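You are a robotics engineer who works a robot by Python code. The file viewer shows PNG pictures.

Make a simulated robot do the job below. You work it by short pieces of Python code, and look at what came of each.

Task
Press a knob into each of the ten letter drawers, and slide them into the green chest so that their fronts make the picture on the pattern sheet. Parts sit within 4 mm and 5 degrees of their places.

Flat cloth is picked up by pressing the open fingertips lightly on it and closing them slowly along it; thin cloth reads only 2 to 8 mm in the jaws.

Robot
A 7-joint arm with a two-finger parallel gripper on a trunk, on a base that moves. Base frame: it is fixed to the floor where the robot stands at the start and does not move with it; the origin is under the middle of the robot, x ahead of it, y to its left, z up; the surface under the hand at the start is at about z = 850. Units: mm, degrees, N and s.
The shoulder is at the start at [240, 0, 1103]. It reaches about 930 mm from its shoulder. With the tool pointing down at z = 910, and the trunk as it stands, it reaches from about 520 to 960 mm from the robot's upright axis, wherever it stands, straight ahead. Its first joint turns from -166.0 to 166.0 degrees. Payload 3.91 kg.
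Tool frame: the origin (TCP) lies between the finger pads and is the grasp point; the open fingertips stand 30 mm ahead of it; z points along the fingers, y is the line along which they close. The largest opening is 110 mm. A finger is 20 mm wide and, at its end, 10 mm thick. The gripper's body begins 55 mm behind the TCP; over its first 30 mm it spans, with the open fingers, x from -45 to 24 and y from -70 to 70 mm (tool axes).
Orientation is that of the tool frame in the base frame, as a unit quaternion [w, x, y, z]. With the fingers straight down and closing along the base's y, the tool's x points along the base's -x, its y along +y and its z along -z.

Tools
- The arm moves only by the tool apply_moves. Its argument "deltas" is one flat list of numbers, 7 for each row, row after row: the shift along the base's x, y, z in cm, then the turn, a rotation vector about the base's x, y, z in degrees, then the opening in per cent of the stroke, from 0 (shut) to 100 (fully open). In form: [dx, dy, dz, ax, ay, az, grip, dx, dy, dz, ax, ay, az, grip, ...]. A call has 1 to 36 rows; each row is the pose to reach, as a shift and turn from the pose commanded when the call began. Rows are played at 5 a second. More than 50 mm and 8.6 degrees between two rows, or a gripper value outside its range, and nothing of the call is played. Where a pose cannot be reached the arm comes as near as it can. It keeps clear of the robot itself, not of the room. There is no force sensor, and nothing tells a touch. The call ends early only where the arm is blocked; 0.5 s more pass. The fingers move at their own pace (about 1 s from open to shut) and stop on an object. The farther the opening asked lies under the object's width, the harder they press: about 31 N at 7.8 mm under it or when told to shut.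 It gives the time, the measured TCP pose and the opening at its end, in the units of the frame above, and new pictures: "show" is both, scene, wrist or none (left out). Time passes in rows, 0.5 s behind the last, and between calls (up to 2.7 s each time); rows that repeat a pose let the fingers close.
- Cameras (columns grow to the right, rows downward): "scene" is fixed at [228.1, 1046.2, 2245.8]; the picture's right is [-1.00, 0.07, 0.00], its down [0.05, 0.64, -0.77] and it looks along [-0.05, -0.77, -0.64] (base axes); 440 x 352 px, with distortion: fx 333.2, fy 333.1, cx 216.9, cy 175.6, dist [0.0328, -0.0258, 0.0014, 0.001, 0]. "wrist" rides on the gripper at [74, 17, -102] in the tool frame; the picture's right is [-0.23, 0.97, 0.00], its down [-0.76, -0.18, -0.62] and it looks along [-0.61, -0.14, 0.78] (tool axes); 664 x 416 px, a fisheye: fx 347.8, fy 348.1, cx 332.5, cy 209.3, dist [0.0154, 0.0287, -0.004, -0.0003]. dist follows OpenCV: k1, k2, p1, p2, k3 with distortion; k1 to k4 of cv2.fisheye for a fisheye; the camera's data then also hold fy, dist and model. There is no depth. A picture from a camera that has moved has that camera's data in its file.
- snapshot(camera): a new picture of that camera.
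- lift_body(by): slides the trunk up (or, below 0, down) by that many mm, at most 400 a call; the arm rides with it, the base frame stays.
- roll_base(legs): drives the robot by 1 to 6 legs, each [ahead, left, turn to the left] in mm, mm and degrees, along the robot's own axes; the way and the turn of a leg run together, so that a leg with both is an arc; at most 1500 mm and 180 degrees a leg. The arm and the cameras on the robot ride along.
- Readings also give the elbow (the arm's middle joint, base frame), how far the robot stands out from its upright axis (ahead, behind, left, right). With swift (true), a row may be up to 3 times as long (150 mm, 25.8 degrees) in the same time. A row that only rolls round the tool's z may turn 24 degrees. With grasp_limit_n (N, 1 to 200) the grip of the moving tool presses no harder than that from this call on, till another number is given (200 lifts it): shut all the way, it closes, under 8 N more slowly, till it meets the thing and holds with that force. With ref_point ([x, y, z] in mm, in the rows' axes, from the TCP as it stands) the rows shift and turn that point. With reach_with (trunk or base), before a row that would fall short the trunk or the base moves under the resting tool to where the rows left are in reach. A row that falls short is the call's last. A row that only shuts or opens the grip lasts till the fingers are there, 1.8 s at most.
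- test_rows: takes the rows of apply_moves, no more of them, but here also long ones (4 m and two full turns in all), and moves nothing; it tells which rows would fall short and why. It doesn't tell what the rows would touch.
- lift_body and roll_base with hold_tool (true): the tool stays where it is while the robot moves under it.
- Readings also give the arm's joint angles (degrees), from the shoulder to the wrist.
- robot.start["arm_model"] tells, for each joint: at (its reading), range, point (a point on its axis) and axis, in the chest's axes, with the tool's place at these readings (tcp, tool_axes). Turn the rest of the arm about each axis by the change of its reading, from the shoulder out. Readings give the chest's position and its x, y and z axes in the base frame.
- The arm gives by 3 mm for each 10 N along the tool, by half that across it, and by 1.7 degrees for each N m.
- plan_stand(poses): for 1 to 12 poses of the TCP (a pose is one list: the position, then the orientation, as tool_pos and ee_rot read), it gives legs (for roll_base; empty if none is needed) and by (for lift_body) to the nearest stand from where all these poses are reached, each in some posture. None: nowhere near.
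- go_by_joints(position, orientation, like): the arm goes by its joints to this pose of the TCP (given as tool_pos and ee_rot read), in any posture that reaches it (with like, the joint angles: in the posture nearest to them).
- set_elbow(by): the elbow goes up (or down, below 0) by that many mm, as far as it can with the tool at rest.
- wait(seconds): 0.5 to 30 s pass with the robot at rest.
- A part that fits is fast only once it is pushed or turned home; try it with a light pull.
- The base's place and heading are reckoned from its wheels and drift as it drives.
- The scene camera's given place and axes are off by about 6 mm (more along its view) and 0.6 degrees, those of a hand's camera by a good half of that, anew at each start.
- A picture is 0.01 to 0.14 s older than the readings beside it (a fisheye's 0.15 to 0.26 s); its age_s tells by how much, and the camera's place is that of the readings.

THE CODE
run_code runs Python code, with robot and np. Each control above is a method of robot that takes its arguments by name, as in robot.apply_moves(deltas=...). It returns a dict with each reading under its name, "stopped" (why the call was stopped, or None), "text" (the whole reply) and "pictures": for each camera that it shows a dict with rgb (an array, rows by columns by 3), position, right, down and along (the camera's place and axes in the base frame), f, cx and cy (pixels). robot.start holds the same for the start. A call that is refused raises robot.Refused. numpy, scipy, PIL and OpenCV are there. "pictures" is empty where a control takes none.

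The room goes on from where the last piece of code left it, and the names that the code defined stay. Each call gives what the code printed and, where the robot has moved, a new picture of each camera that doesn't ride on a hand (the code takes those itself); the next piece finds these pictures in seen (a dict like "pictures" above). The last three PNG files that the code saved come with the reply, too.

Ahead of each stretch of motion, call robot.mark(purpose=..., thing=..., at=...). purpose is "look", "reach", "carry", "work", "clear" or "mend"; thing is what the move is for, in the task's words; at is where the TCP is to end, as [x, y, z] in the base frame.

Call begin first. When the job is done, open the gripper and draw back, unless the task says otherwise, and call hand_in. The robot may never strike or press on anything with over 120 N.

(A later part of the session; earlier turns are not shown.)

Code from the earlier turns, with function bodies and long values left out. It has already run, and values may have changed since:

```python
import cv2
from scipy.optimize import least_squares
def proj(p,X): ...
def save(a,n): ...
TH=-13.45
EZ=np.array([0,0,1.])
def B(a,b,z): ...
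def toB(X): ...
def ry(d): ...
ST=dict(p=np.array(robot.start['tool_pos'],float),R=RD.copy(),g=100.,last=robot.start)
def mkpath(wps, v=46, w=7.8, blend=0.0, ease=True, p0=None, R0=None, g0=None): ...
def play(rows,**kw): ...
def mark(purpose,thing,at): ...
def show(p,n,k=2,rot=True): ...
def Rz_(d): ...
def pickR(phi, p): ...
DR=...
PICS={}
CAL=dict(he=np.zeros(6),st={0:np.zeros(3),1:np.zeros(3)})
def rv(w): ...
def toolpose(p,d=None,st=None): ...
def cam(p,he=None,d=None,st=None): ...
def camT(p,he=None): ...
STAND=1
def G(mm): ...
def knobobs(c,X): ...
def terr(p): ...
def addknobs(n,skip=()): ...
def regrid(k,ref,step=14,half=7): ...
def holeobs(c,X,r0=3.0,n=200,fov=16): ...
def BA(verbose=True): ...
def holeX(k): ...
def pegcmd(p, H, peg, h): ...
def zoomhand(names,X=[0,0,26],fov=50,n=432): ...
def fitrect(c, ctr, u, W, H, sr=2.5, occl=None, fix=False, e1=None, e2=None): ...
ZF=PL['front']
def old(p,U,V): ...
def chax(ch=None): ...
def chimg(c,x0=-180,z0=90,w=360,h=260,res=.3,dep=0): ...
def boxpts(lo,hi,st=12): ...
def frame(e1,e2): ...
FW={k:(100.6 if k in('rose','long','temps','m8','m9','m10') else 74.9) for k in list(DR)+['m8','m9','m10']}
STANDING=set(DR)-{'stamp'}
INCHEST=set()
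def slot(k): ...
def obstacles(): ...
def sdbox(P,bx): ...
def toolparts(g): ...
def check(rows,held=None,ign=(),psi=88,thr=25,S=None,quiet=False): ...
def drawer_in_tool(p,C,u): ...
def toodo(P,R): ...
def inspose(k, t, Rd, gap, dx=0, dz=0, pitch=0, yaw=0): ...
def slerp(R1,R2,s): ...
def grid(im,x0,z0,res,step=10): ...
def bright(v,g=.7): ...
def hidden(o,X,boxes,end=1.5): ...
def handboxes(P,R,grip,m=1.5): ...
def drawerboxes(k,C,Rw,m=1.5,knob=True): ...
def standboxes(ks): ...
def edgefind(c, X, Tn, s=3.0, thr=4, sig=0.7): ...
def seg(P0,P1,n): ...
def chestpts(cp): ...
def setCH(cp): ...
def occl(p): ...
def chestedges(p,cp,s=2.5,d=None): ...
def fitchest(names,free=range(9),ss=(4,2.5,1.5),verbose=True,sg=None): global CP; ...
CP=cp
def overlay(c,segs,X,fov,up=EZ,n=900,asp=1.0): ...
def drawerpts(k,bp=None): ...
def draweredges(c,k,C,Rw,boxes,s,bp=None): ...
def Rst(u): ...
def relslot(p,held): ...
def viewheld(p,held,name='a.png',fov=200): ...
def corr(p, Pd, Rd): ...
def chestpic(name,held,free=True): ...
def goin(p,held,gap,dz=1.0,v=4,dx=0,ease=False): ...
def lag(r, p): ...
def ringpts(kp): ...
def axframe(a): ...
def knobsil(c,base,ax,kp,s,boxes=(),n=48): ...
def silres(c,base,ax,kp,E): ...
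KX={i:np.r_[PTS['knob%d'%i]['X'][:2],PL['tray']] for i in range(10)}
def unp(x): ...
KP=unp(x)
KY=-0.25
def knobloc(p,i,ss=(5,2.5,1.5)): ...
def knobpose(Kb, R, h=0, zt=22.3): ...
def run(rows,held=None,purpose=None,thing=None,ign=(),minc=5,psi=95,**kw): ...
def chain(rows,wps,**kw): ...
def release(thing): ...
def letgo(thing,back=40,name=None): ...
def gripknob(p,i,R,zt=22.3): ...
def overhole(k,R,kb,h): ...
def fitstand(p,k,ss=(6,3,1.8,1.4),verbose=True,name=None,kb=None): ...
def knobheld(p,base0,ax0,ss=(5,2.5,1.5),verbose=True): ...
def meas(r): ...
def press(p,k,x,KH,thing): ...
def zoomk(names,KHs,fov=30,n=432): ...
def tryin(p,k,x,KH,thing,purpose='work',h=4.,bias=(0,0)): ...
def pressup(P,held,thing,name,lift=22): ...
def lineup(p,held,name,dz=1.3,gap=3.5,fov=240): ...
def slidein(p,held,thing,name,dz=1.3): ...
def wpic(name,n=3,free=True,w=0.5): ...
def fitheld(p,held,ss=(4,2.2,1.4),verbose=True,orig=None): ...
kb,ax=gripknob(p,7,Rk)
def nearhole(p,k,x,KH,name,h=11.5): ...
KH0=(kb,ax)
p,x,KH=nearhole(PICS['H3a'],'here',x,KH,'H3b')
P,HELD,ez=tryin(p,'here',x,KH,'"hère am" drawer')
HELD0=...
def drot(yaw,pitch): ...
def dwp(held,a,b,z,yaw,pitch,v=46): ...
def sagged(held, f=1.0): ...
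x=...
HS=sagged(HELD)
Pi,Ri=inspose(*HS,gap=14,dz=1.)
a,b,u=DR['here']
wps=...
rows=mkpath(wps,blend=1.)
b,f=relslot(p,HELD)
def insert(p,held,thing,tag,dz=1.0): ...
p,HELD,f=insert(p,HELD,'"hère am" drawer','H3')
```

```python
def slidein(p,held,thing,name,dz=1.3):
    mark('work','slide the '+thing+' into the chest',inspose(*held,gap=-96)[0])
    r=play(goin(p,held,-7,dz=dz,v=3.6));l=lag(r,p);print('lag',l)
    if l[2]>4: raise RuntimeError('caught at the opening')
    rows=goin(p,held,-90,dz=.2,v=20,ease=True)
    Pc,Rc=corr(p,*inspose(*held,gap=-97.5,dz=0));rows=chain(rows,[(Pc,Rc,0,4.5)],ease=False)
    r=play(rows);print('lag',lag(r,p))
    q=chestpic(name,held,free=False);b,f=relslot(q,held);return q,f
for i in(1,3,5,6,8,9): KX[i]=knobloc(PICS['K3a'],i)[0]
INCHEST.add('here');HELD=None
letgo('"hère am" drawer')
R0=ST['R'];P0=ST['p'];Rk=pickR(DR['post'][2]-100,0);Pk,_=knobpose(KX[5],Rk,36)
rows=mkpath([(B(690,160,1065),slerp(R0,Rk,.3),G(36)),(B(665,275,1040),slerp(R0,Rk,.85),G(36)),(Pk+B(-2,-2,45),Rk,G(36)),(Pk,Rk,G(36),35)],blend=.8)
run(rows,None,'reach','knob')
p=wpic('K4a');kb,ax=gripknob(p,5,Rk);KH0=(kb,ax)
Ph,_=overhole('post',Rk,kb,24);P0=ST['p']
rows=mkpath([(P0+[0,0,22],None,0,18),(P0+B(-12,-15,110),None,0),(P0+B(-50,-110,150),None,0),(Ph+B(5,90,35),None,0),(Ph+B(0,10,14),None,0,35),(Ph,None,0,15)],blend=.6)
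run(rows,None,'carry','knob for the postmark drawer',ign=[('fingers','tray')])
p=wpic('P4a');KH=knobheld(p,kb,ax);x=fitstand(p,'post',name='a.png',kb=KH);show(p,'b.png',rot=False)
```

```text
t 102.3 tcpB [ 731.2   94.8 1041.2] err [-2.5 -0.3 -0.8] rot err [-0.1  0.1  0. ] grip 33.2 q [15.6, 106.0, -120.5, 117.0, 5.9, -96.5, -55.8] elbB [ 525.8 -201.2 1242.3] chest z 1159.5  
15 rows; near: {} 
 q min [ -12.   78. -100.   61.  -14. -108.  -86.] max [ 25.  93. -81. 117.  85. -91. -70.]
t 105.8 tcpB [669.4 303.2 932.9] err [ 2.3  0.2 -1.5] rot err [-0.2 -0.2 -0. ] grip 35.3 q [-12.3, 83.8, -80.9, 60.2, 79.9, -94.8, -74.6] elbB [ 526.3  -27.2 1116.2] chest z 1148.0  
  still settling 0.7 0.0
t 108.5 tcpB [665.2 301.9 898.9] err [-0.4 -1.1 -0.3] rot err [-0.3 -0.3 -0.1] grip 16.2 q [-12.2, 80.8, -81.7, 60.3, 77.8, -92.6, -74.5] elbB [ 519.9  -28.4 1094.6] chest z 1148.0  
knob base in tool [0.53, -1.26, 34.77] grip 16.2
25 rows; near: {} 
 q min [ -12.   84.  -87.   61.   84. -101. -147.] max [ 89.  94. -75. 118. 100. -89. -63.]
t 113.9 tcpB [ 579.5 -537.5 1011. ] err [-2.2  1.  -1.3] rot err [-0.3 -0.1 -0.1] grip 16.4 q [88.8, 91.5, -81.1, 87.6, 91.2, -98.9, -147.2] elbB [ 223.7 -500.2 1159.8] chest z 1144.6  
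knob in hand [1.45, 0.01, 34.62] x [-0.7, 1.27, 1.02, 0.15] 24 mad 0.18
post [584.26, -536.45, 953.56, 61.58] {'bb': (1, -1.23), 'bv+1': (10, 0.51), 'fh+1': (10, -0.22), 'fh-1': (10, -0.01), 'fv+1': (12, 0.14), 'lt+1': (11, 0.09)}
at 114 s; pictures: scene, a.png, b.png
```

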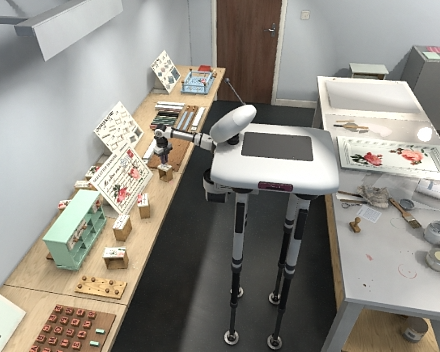

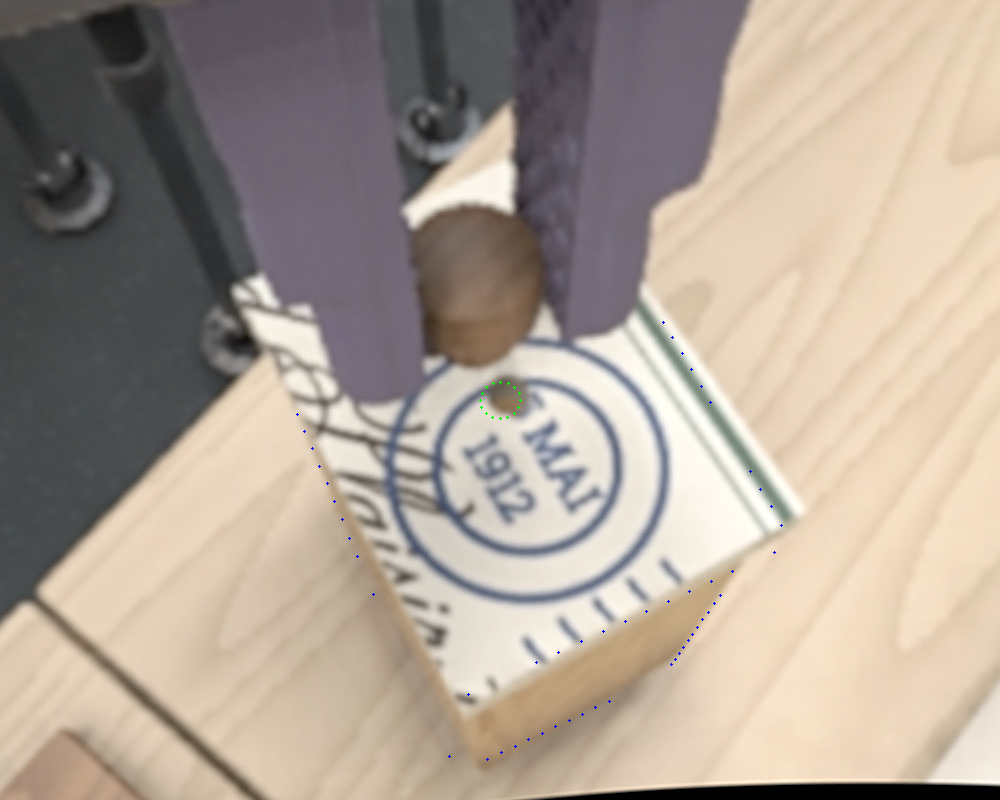

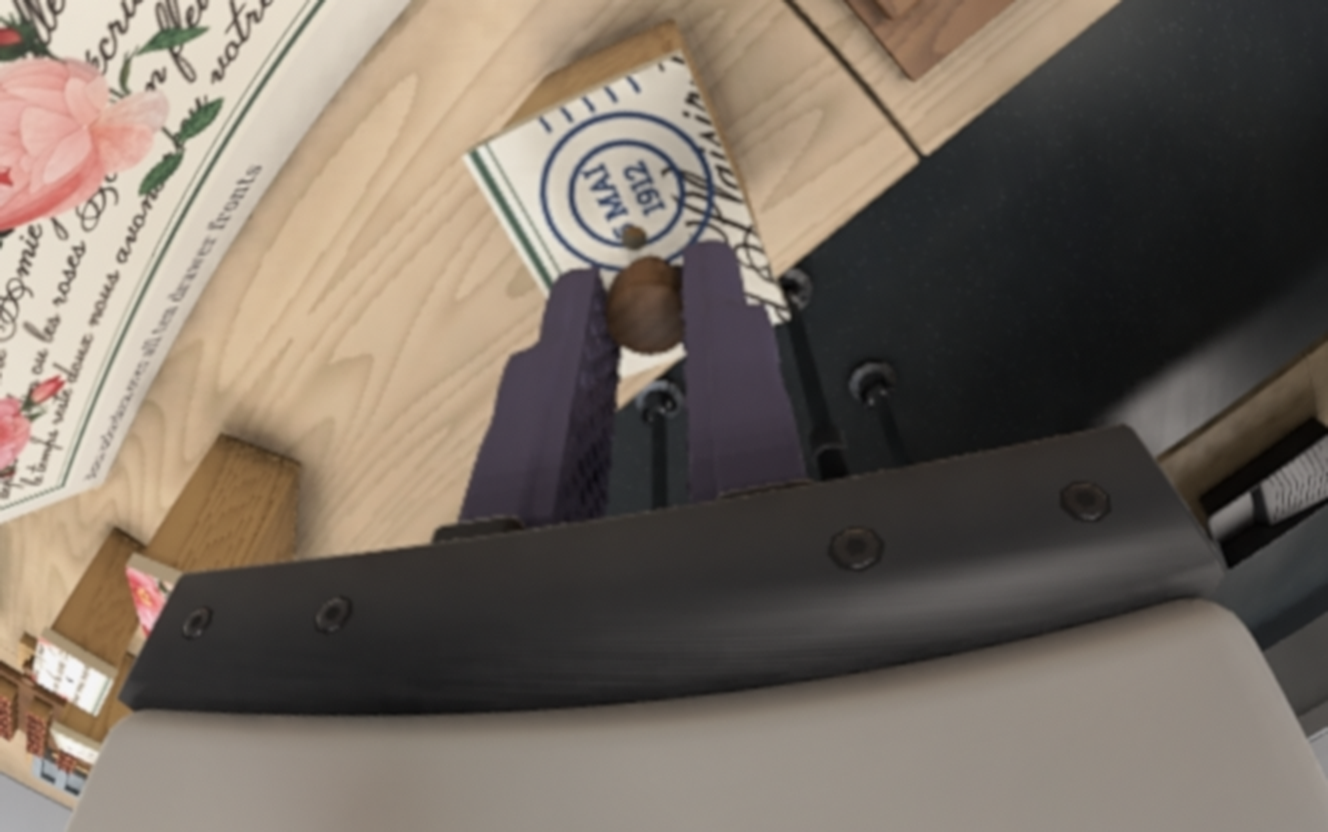

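```python
_fitstand=fitstand
def fitstand(p,k,ss=(2.5,1.8,1.4),verbose=True,name=None,kb=None,sr=6,ur=3):
    c=cam(p);P_,R_=toolpose(p);bx=handboxes(P_,R_,p['grip'],3)+standboxes(STANDING-{k})
    if kb is not None: bx=bx+[(P_+R_@(kb[0]+kb[1]*7),R_@axframe(kb[1]),np.array([10,10,10]))]
    a,b,u=DR[k];P,Tn,lab=drawerpts(k);C=B(a,b,ZF)
    idx=draweredges(c,k,C,Rst(u),bx,6)[0]
    im=cv2.GaussianBlur(np.sqrt(c['rgb'].astype(np.float32)),(0,0),.8);gx=cv2.Sobel(im,-1,1,0)/8;gy=cv2.Sobel(im,-1,0,1)/8
    X=C+P[idx]@Rst(u).T;t=proj(c,X+Tn[idx]@Rst(u).T)-proj(c,X);t/=np.linalg.norm(t,axis=1)[:,None];nn=np.c_[-t[:,1],t[:,0]]
    g=np.arange(-sr,sr+.01,.5);off=np.array([B(i,j,0) for i in g for j in g]);best=(-1,)
    for du in np.arange(-ur,ur+.01,1):
        XX=(C+P[idx]@Rst(u+du).T)[None]+off[:,None];uv=proj(c,XX.reshape(-1,3)).reshape(len(off),-1,2).astype(np.float32)
        d=cv2.remap(gx,uv[...,0],uv[...,1],cv2.INTER_LINEAR)*nn[None,:,0,None]+cv2.remap(gy,uv[...,0],uv[...,1],cv2.INTER_LINEAR)*nn[None,:,1,None]
        sc=np.minimum(np.linalg.norm(d,axis=2),.9).sum(1);j=sc.argmax()
        if sc[j]>best[0]: best=(sc[j],toB(off[j]),du)
    old=DR[k];DR[k]=(a+best[1][0],b+best[1][1],u+best[2]);x=_fitstand(p,k,ss,verbose,name,kb);DR[k]=old;return x
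x=fitstand(p,'post',name='a.png',kb=KH)
Y,r_,v=holeobs(cam(p),B(*x[:3]));print(toB(Y),r_);save(np.hstack([v,zoomhand(['P4a'],fov=40,n=400)]),'b.png')
```

```text
post [584.31, -535.14, 953.77, 66.4] {'bb': (12, 0.19), 'bv+1': (12, 0.68), 'fh+1': (13, 0.02), 'fh-1': (17, -0.18), 'fv+1': (15, 0.15), 'fv-1': (2, -1.22), 'lb-1': (2, 0.2), 'lt+1': (11, 0.92)}
[ 585.  -535.   953.8] 3.452715545121578
at 114 s; pictures: a.png, b.png
```

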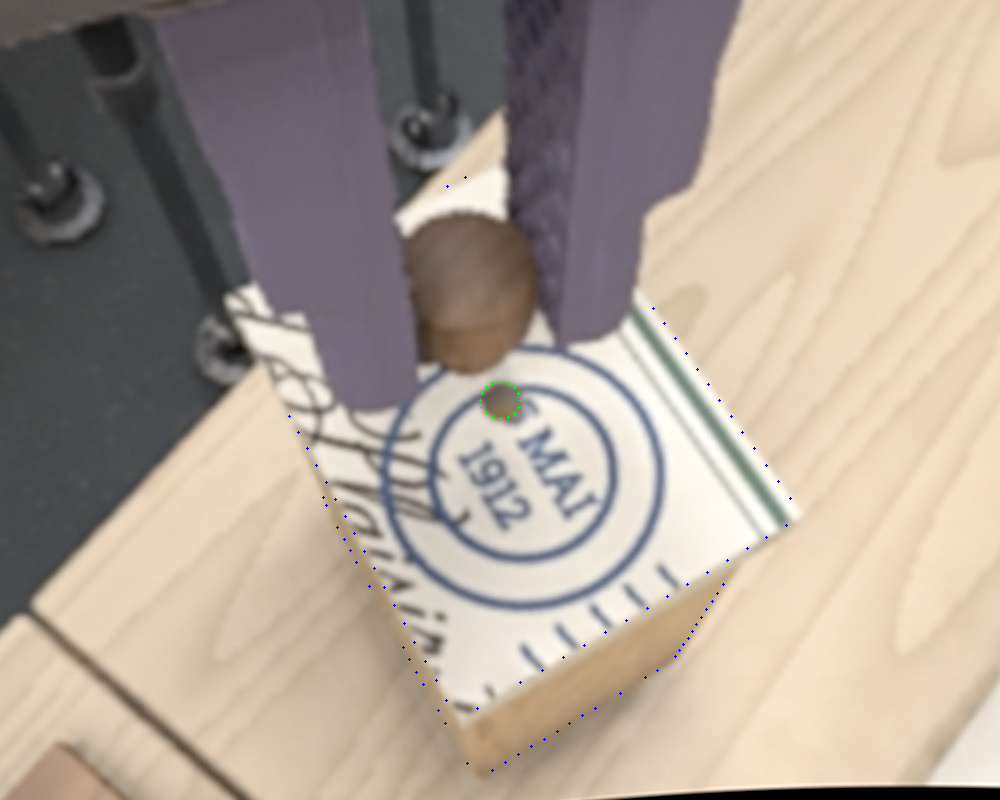

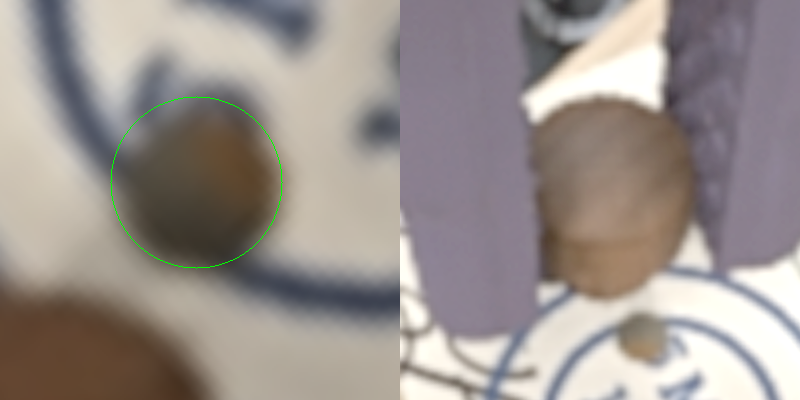

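```python
def knobheld(p,base0,ax0,ss=(5,2.5,1.5),verbose=True,ts=.8):
    ct=camT(p);hb=handboxes(np.zeros(3),np.eye(3),p['grip'],.3);e1=np.cross([0,1.,0],ax0);x=np.zeros(4);base0=np.array([base0[0],KY,base0[2]])
    def pose(x):
        ax=rv([0,x[2],0])@ax0;return base0+(12+x[3])*ax0+e1*x[0]+np.array([0,x[1],0])-12*ax,ax
    for s in ss:
        E=knobsil(ct,*pose(x),KP,s,hb,72)
        def f(y):
            e=silres(ct,*pose(y),KP,E)*E[2]/(.33*s);return np.r_[np.sign(e)*np.sqrt(np.log1p(e*e)),y[0]/.8,y[1]/.25,y[2]/ts,y[3]/.5]
        x=least_squares(f,x).x
    if verbose: print(p['name'],'knob in hand',pose(x)[0].round(2).tolist(),'x',x.round(2).tolist(),len(E[0]),'mad %.2f'%np.median(np.abs(silres(ct,*pose(x),KP,E))))
    return pose(x)
dn=np.array([0,0,-1.]);L=[]
for n,b0 in(('S1a',[-3,0,34.3]),('S1b',[-3,0,34.3]),('M2a',[-.1,0,33.65]),('M2c',[-.1,0,33.65]),('H3a',[-1,0,34.2]),('H3b',[-1,0,34.2]),('P4a',kb)):
    L.append(knobheld(PICS[n],np.array(b0),dn,ts=6))
save(zoomk(['M2a','H3a','P4a'],[L[2],L[4],L[6]]),'b.png')
```

```text
S1a knob in hand [-2.56, -0.22, 33.87] x [0.48, 0.03, 4.4, 0.4] 21 mad 0.32
S1b knob in hand [-4.25, -0.33, 34.15] x [-0.01, -0.08, -6.01, 0.09] 22 mad 0.15
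M2a knob in hand [-0.8, -0.27, 33.27] x [1.17, -0.02, 2.22, 0.37] 19 mad 0.15
M2c knob in hand [-1.78, -0.34, 33.12] x [1.02, -0.09, -3.12, 0.52] 22 mad 0.13
H3a knob in hand [-1.09, -0.12, 33.87] x [0.94, 0.13, 4.07, 0.3] 23 mad 0.19
H3b knob in hand [-0.97, -0.26, 33.75] x [0.73, -0.01, 3.63, 0.42] 20 mad 0.27
P4a knob in hand [1.56, -0.09, 34.85] x [-0.48, 0.16, 2.6, -0.09] 25 mad 0.10
at 114 s; pictures: b.png
```

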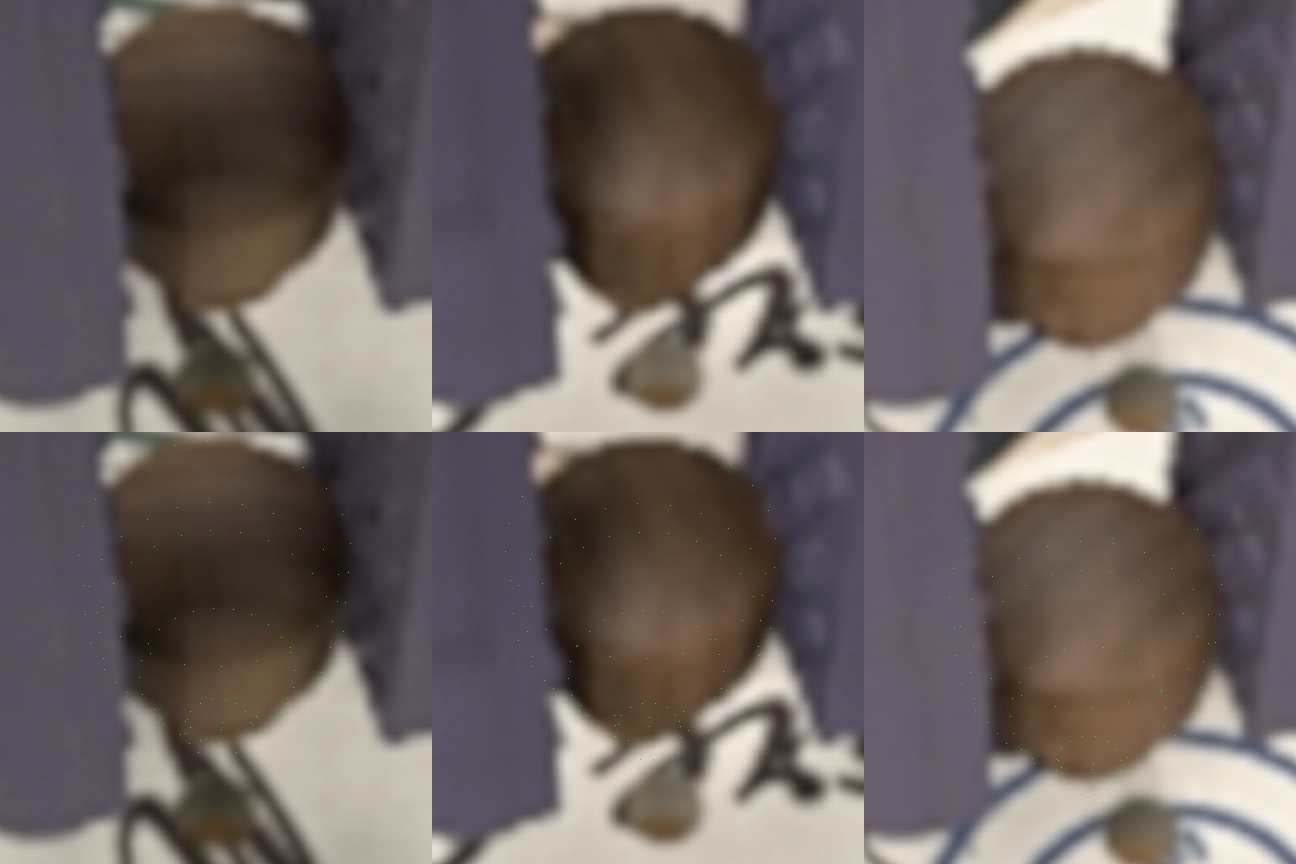

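```python
_kh=knobheld
def knobheld(p,b,a,**k): k.setdefault('ts',.45);return _kh(p,b,a,**k)
def nearhole(p,k,x,KH,name,h=11.5):
    kb,ax=KH;P_,R_=toolpose(p);d=B(*x[:3])-(P_+R_@kb);print('hole - knob',toB(d));assert np.hypot(*d[:2])<10
    DR[k]=(x[0],x[1],x[3]);P=ST['p']+Rz_(CAL['st'][STAND][2]).T@d
    play(mkpath([(P+[0,0,h+6],None,0,9),(P+[0,0,h],None,0,4)],ease=False))
    q=wpic(name);knobheld(q,*KH0);x=fitstand(q,k,kb=KH,name='a.png',sr=2,ur=0);return q,x,KH
def fitknob(p,k,x,KH,thing,tag):
    global HELD,HELD0,PP
    p,x,KH=nearhole(p,k,x,KH,tag+'b')
    PP,HELD,ez=tryin(p,k,x,KH,thing)
    assert ez<1.6,'peg not in'
    HELD0=HELD;p,HELD=pressup(PP,HELD,thing,tag+'c');show(p,'b.png',rot=False);return p
KH=knobheld(p,kb,ax)
p=fitknob(p,'post',x,KH,'postmark drawer','P4')
```

```text
P4a knob in hand [1.41, 0.03, 34.55] x [-0.78, 0.28, 0.47, 0.22] 24 mad 0.26
hole - knob [  2.9   3.3 -22.7]
t 115.5 tcpB [ 584.8 -533.9 1000.3] err [ 0.2  1.3 -0.8] rot err [-0.1  0.  -0.1] grip 16.4 q [88.4, 91.0, -82.5, 87.8, 90.8, -97.6, -146.6] elbB [ 230.3 -498.8 1159.6] chest z 1146.4  
P4b knob in hand [0.96, -0.26, 34.99] x [-0.41, -0.01, 0.05, -0.22] 23 mad 0.27
post [584.66, -534.37, 953.38, 66.09] {'bb': (3, 0.74), 'bv+1': (13, -0.35), 'fh+1': (11, -0.2), 'fh-1': (13, 0.12), 'fv+1': (16, 0.43), 'fv-1': (1, 0.09), 'lt+1': (12, 0.48)}
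hole - knob [-1.1, 0.43, -12.27]
t 117.0 tcpB [ 583.1 -535.2  992.6] err [-0.4 -0.4 -0.2] rot err [-0.1 -0.1 -0.1] grip 16.4 q [88.6, 90.3, -82.9, 88.1, 90.1, -97.1, -146.7] elbB [ 226.6 -500.5 1153.6] chest z 1146.4  
held up by 0.5
t 117.8 tcpB [ 583.2 -534.2  989. ] err [-0.3  0.6  5.7] rot err [-0.3 -0.1  0. ] grip 16.4 q [88.7, 89.8, -83.1, 88.2, 89.6, -96.8, -146.7] elbB [ 228.4 -500.6 1150.2] chest z 1147.0  
pressed, held up by 5.5 seat height 0.0
t 119.1 tcpB [ 582.3 -534.9 1010.7] err [-1.2 -0.1 -0.1] rot err [-0.1 -0.2 -0.1] grip 16.4 q [88.5, 90.6, -81.9, 87.7, 90.4, -98.2, -146.8] elbB [ 228.1 -498.4 1161.1] chest z 1153.0  
held change [-0.1, -0.04, 0.11, 0.4, -0.25, 0.37] {'bb': (2, 0.1), 'bv+1': (13, 0.19), 'fh+1': (9, -0.18), 'fh-1': (9, 0.96), 'fv+1': (12, 0.81), 'fv-1': (2, -0.3), 'lt+1': (12, 0.09)}
at 120 s; pictures: scene, a.png, b.png
```

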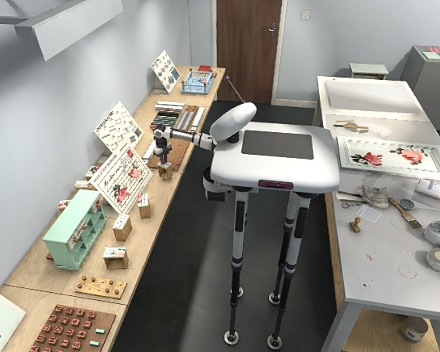

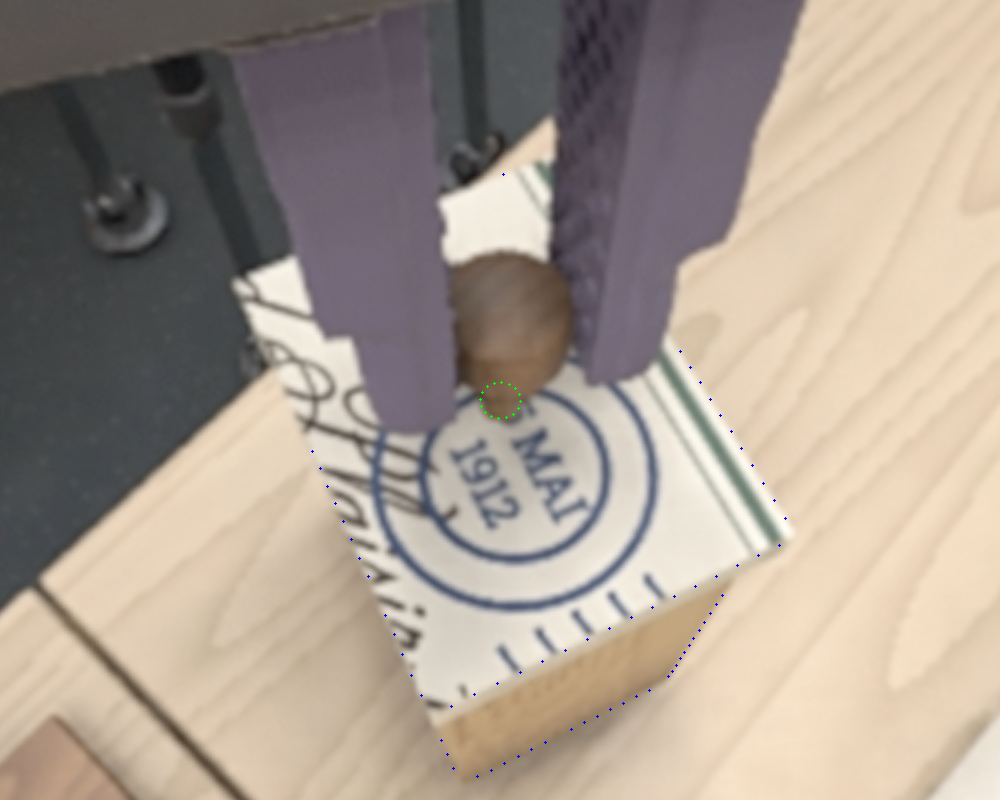

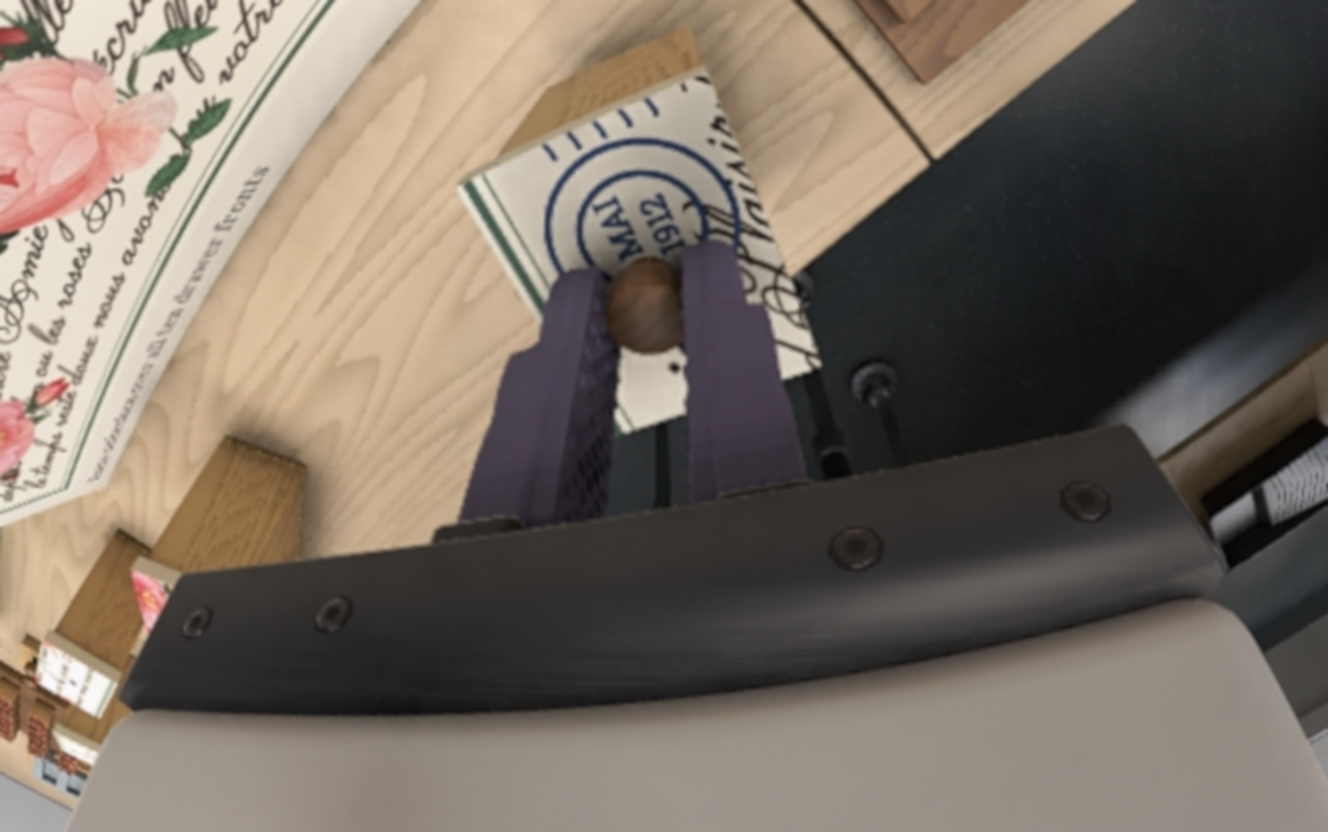

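```python
HS=sagged(HELD,.4);Pi,Ri=inspose(*HS,gap=14,dz=1.);a,b,u=DR['post']
wps=[dwp(HELD,a+3,b+25,1040,u-3,0),dwp(HELD,600,-340,1092,45,3),dwp(HELD,620,-170,1095,22,22),dwp(HELD,662,-45,1080,6,58),(Pi+B(-8,-8,10),slerp(drot(6,58)@HELD[2].T,Ri,.88),0),(Pi,Ri,0,25)]
rows=mkpath(wps,blend=1.)
run(rows,HELD,'carry','postmark drawer',psi=95)
p=chestpic('P4d',HS);HELD=fitheld(p,HS);b,f=relslot(p,HELD);viewheld(p,HELD,'a.png',260)
```

```text
20 rows; near: {('held', 'knob_stamp'): (7, 16), ('held', 'chest'): (8, 19)} 
 q min [  40.   78. -106.   88.  -19. -104. -146.] max [ 88.  99. -66. 144. 106. -81.  12.]
t 124.0 tcpB [ 656.6   21.4 1041. ] err [-1.1  1.8 -0.3] rot err [0.3 0.  0.2] grip 15.9 q [33.1, 95.8, -113.6, 135.9, -7.4, -104.4, 30.8] elbB [ 496.2 -305.5 1174.7] chest z 1153.5  
chest [811.22, 53.57, 1010.0, -1.39, 103.81, 59.95, 6.08, 6.35, 60.0]
  P4d 121 mad 0.14 [-1.44, -0.4, -0.24, -0.05, 0.07, 0.01]
held change [0.25, 0.21, 0.17, 0.19, 0.04, 0.46] {'bb': (3, -0.01), 'bv+1': (14, 0.37), 'fh+1': (9, -0.57), 'fh-1': (10, 0.14), 'fv+1': (8, 0.67), 'fv-1': (2, -0.94), 'lt+1': (12, 0.27)}
back (right,up,out) [-0.96, -1.32, 16.03] front [-0.94, -0.54, 119.97] rot(pitch,yaw,roll) [-0.43, 0.01, -0.12]
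at 125 s; pictures: scene, a.png
```

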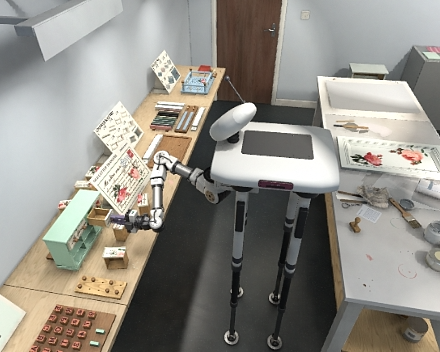

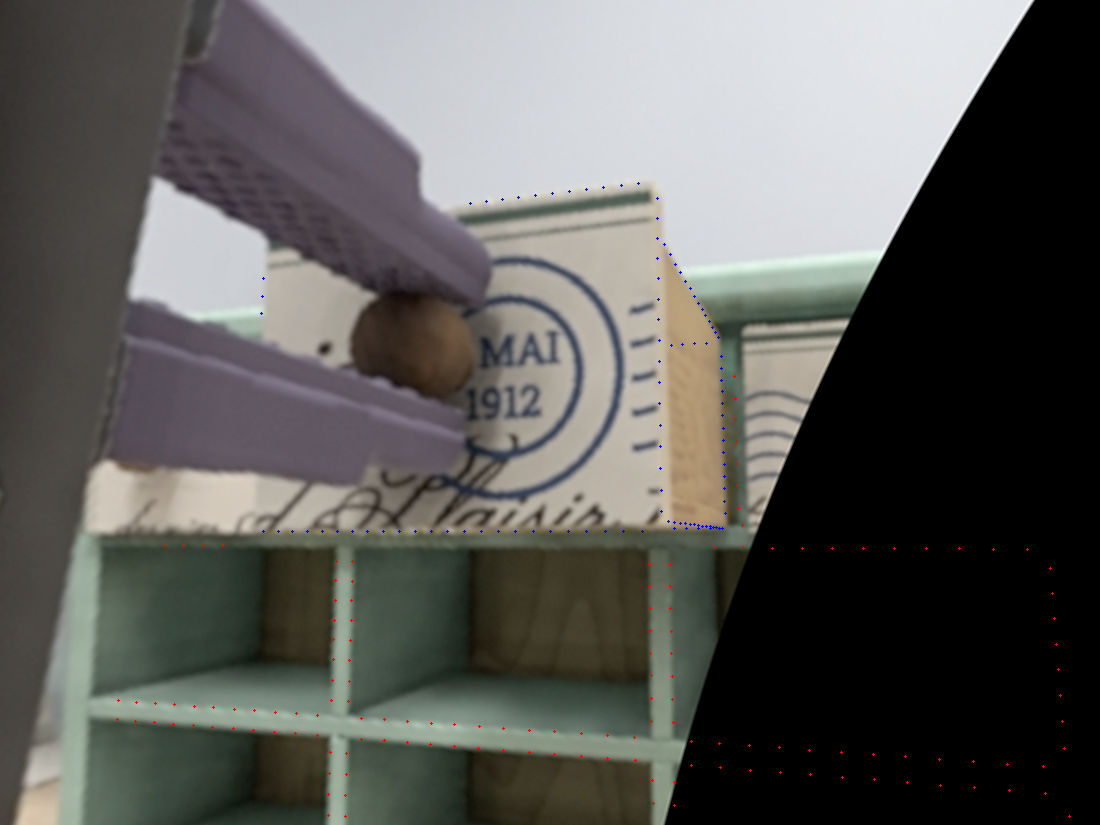

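```python
p,HELD,f=insert(p,HELD,'postmark drawer','P4')
```

```text
t 125.7 tcpB [ 669.4   17.5 1042.5] err [-0.4 -0.9 -0. ] rot err [0.1 0.3 0.1] grip 15.9 q [33.8, 96.2, -113.4, 134.2, -7.5, -102.0, 30.6] elbB [ 499.3 -310.3 1178.9] chest z 1153.5  
chest [811.22, 53.57, 1010.0, -1.39, 103.81, 59.95, 6.08, 6.35, 60.0]
  P4l0 114 mad 0.17 [-1.34, -0.26, 0.0, -0.14, 0.06, 0.05]
held change [0.13, 0.06, 0.17, 0.17, 0.1, 0.66] {'bb': (3, 0.1), 'bv+1': (14, 0.16), 'fh+1': (8, -0.69), 'fh-1': (12, 0.78), 'fv+1': (7, 0.07), 'fv-1': (2, -0.83), 'lt+1': (12, 0.08)}
back (right,up,out) [1.39, 1.95, 3.04] front [1.36, 1.94, 106.98] rot(pitch,yaw,roll) [0.0, -0.01, 0.06]
t 126.8 tcpB [ 672.    20.5 1042.3] err [1.7 0.7 0.7] rot err [-0.   0.3  0.1] grip 16.3 q [33.5, 96.0, -113.5, 133.8, -7.6, -102.1, 30.5] elbB [ 502.  -306.3 1177.7] chest z 1153.5  
chest [811.22, 53.57, 1010.0, -1.39, 103.81, 59.95, 6.08, 6.35, 60.0]
  P4l1 112 mad 0.16 [-1.58, -0.22, -0.32, -0.12, 0.09, 0.05]
held change [0.07, 0.07, 0.15, 0.16, 0.19, 0.61] {'bb': (3, -0.04), 'bv+1': (8, 0.04), 'fh+1': (7, -0.6), 'fh-1': (10, 0.63), 'fv+1': (9, -0.09), 'fv-1': (1, -0.92), 'lt+1': (12, 0.04)}
back (right,up,out) [-0.27, 0.65, 2.32] front [-0.53, 0.71, 106.26] rot(pitch,yaw,roll) [-0.03, -0.14, 0.1]
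t 128.4 tcpB [ 678.1   18.1 1041.6] err [-1.5 -0.8 -0.3] rot err [-0.2 -0.1  0. ] grip 16.3 q [33.5, 96.0, -114.0, 132.4, -8.1, -100.8, 31.2] elbB [ 501.8 -307.1 1180.5] chest z 1158.2  
lag [ 1.5 -0.9  3. ]
t 130.3 tcpB [ 767.4   16.5 1041.8] err [-2.7 -0.2  0.9] rot err [-0.2 -0.1  0. ] grip 16.3 q [32.8, 97.1, -112.6, 118.3, -6.1, -86.9, 32.4] elbB [ 502.6 -306.9 1183.5] chest z 1153.8  
lag [1.  0.3 4.2]
chest [811.22, 53.57, 1010.0, -1.39, 103.81, 59.95, 6.08, 6.35, 60.0]
  P4in 67 mad 0.19 [-1.51, 0.39, -0.61, -0.09, 0.07, 0.02]
back (right,up,out) [0.55, 1.32, -94.07] front [0.32, 0.62, 9.87] rot(pitch,yaw,roll) [0.39, -0.13, -0.03]
at 131 s; pictures: scene, a.png, b.png
```

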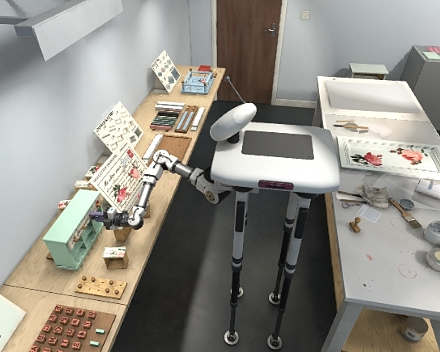

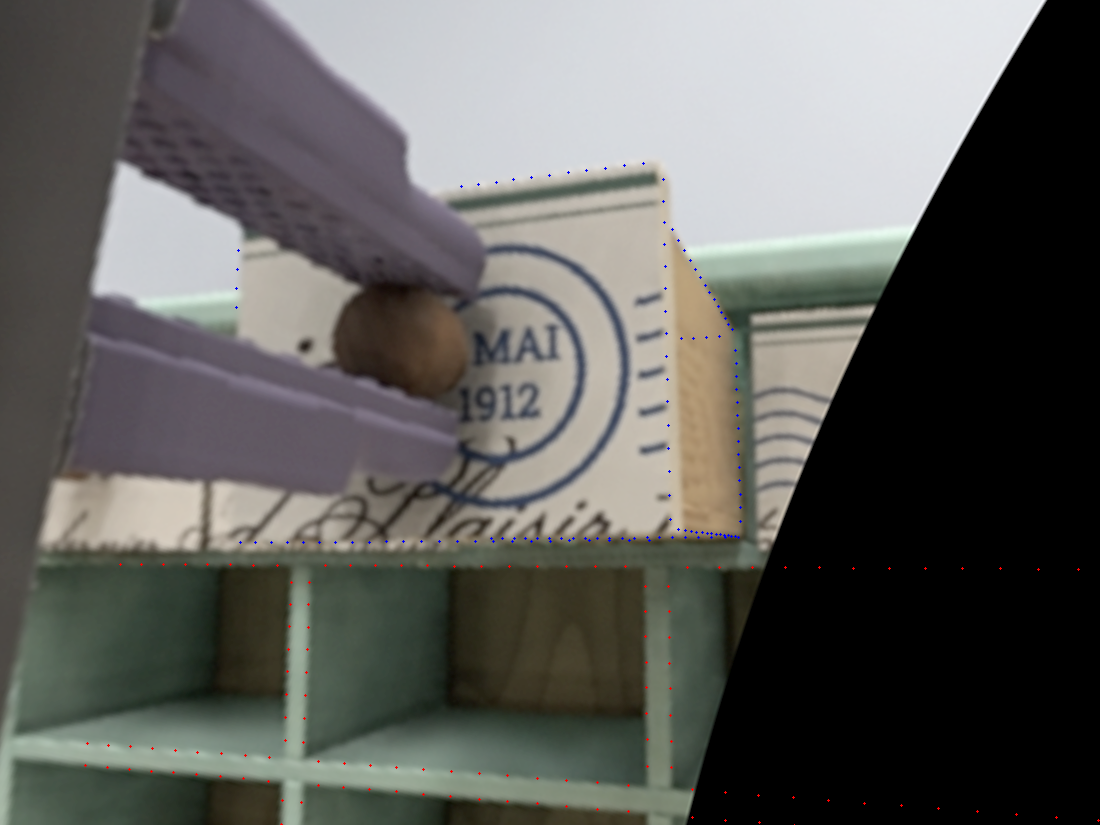

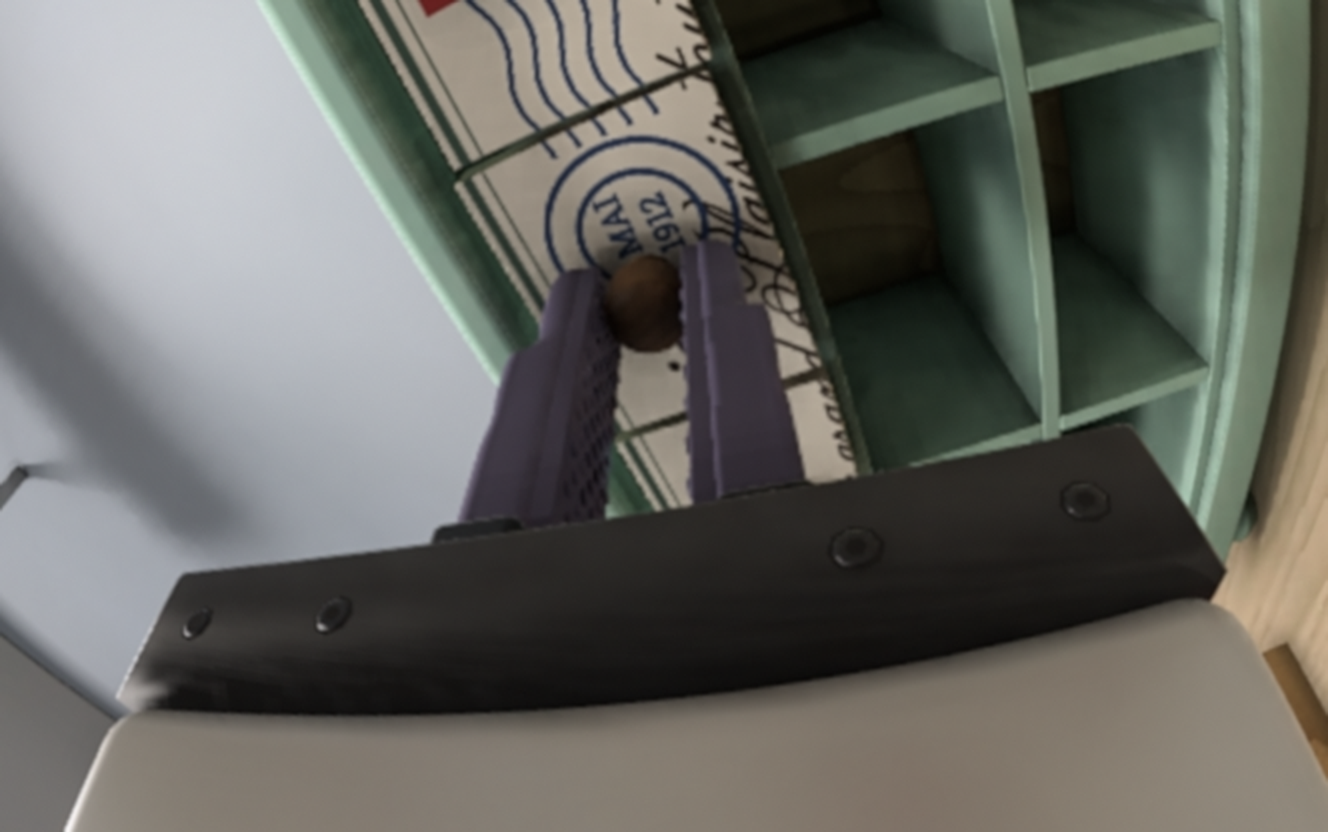

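```python
INCHEST.add('post');HELD=None
p=letgo('postmark drawer',name='P4e');save(grid(bright(chimg(cam(p),-180,85,360,230,.3)),-180,85,.3,20),'b.png')
CP[0]+=1.2;CP[1]+=.7;setCH(CP)
def nominal(k,pp,gam,zt=23.3):
    R=pickR(DR[k][2]+gam,pp);kb=np.array([0,0,zt])-12*(R.T@EZ);return R,(k,kb,R.T@Rst(DR[k][2]))
def clear(rows,held,ign=(),psis=(75,90,105),S=None):
    sv=dict(ST);ST['p'],ST['R'],ST['g']=rows[0];w={}
    for psi in psis:
        for kk,v in check(rows,held,ign,psi,60,S,True).items():
            if v[0]<w.get(kk,99): w[kk]=v[0]
    ST.update(sv);return sorted(w.items(),key=lambda x:x[1])
STANDING.discard('long')
for pp in(10,15,20,25,30):
    for gam in(-70,-55,-40,-20,0):
        R,h=nominal('long',pp,gam)
        rows=[(*inspose(*h,gap=g),15) for g in(14,-20,-60,-96)]
        w=clear(rows,None,ign=[('fingers','chest')]);w2_=clear([(*overhole('long',R,h[1],z),15) for z in(0,60,120)],None,psis=(90,))
        print(pp,gam,w[:4],'| pick',w2_[:1])
STANDING.add('long')
```

```text
t 132.4 tcpB [ 729.9   15.9 1041. ] err [-0.2 -1.8  0.1] rot err [-0.2 -0.1  0.1] grip 34.4 q [33.7, 97.1, -113.0, 124.8, -6.8, -92.5, 32.0] elbB [ 498.5 -310.1 1183.6] chest z 1152.9  
chest [811.22, 53.57, 1010.0, -1.39, 103.81, 59.95, 6.08, 6.35, 60.0]
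  P4e 92 mad 0.17 [-1.52, -0.04, 0.08, -0.11, 0.06, 0.05]
10 -70 [(('body', 'table'), 2), (('body', 'rose'), 10), (('j6', 'table'), 22), (('forearm', 'temps'), 27)] | pick [(('body', 'knob_stamp'), 35)]
10 -55 [(('body', 'rose'), 0), (('body', 'table'), 2), (('j6', 'rose'), 28), (('forearm', 'temps'), 30)] | pick [(('body', 'knob_stamp'), 34)]
10 -40 [(('body', 'rose'), -10), (('body', 'table'), 7), (('j6', 'rose'), 21), (('wrist', 'rose'), 28)] | pick [(('camera', 'chest'), 41)]
10 -20 [(('body', 'rose'), -11), (('j6', 'rose'), 10), (('wrist', 'rose'), 19), (('body', 'table'), 20)] | pick [(('camera', 'chest'), 15)]
10 0 [(('body', 'rose'), -6), (('j6', 'rose'), -3), (('wrist', 'rose'), 9), (('forearm', 'rose'), 11)] | pick [(('camera', 'chest'), 1)]
15 -70 [(('body', 'table'), 4), (('body', 'rose'), 17), (('forearm', 'temps'), 25), (('j6', 'table'), 29)] | pick [(('body', 'knob_stamp'), 32)]
15 -55 [(('body', 'rose'), 4), (('body', 'table'), 6), (('forearm', 'temps'), 31), (('j6', 'table'), 42)] | pick [(('body', 'knob_stamp'), 28)]
15 -40 [(('body', 'rose'), -6), (('body', 'table'), 13), (('forearm', 'temps'), 31), (('j6', 'rose'), 33)] | pick [(('camera', 'chest'), 35)]
15 -20 [(('body', 'rose'), -9), (('j6', 'rose'), 18), (('wrist', 'rose'), 24), (('body', 'table'), 27)] | pick [(('camera', 'chest'), 4)]
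15 0 [(('body', 'rose'), -7), (('j6', 'rose'), 1), (('wrist', 'rose'), 11), (('forearm', 'rose'), 15)] | pick [(('camera', 'chest'), -11)]
20 -70 [(('body', 'table'), 7), (('forearm', 'temps'), 21), (('body', 'rose'), 24), (('j6', 'table'), 35)] | pick [(('body', 'knob_stamp'), 31)]
20 -55 [(('body', 'table'), 11), (('body', 'rose'), 11), (('forearm', 'temps'), 26), (('fingers', 'table'), 48)] | pick [(('body', 'knob_stamp'), 23)]
20 -40 [(('body', 'rose'), -3), (('body', 'table'), 19), (('forearm', 'temps'), 32), (('wrist', 'rose'), 46)] | pick [(('body', 'knob_stamp'), 26)]
20 -20 [(('body', 'rose'), -6), (('j6', 'rose'), 29), (('wrist', 'rose'), 31), (('body', 'table'), 35)] | pick [(('camera', 'chest'), -5)]
20 0 [(('body', 'rose'), -6), (('j6', 'rose'), 9), (('wrist', 'rose'), 14), (('forearm', 'rose'), 23)] | pick [(('camera', 'chest'), -21)]
25 -70 [(('body', 'table'), 10), (('forearm', 'temps'), 19), (('body', 'rose'), 32), (('j6', 'table'), 41)] | pick [(('body', 'knob_stamp'), 31)]
25 -55 [(('body', 'table'), 15), (('body', 'rose'), 18), (('forearm', 'temps'), 23), (('fingers', 'table'), 48)] | pick [(('body', 'knob_stamp'), 18)]
25 -40 [(('body', 'rose'), 2), (('body', 'table'), 25), (('forearm', 'temps'), 30), (('fingers', 'table'), 49)] | pick [(('body', 'knob_stamp'), 18)]
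25 -20 [(('body', 'rose'), -3), (('forearm', 'temps'), 38), (('wrist', 'rose'), 39), (('body', 'table'), 42)] | pick [(('camera', 'chest'), -13)]
25 0 [(('body', 'rose'), -7), (('wrist', 'rose'), 20), (('j6', 'rose'), 21), (('forearm', 'rose'), 35)] | pick [(('camera', 'chest'), -30)]
30 -70 [(('forearm', 'temps'), 8), (('body', 'table'), 12), (('body', 'rose'), 40), (('j6', 'table'), 47)] | pick [(('body', 'knob_stamp'), 31)]
30 -55 [(('body', 'table'), 20), (('forearm', 'temps'), 21), (('body', 'rose'), 26), (('fingers', 'table'), 47)] | pick [(('body', 'knob_stamp'), 14)]
30 -40 [(('body', 'rose'), 10), (('body', 'table'), 31), (('forearm', 'temps'), 31), (('fingers', 'table'), 49)] | pick [(('body', 'knob_stamp'), 10)]
30 -20 [(('body', 'rose'), -2), (('forearm', 'temps'), 42), (('wrist', 'rose'), 48), (('camera', 'knob_post'), 48)] | pick [(('camera', 'chest'), -20)]
30 0 [(('body', 'rose'), -6), (('wrist', 'rose'), 28), (('j6', 'rose'), 35), (('fingers', 'rose'), 37)] | pick [(('camera', 'chest'), -37)]
at 133 s; pictures: scene, b.png
```

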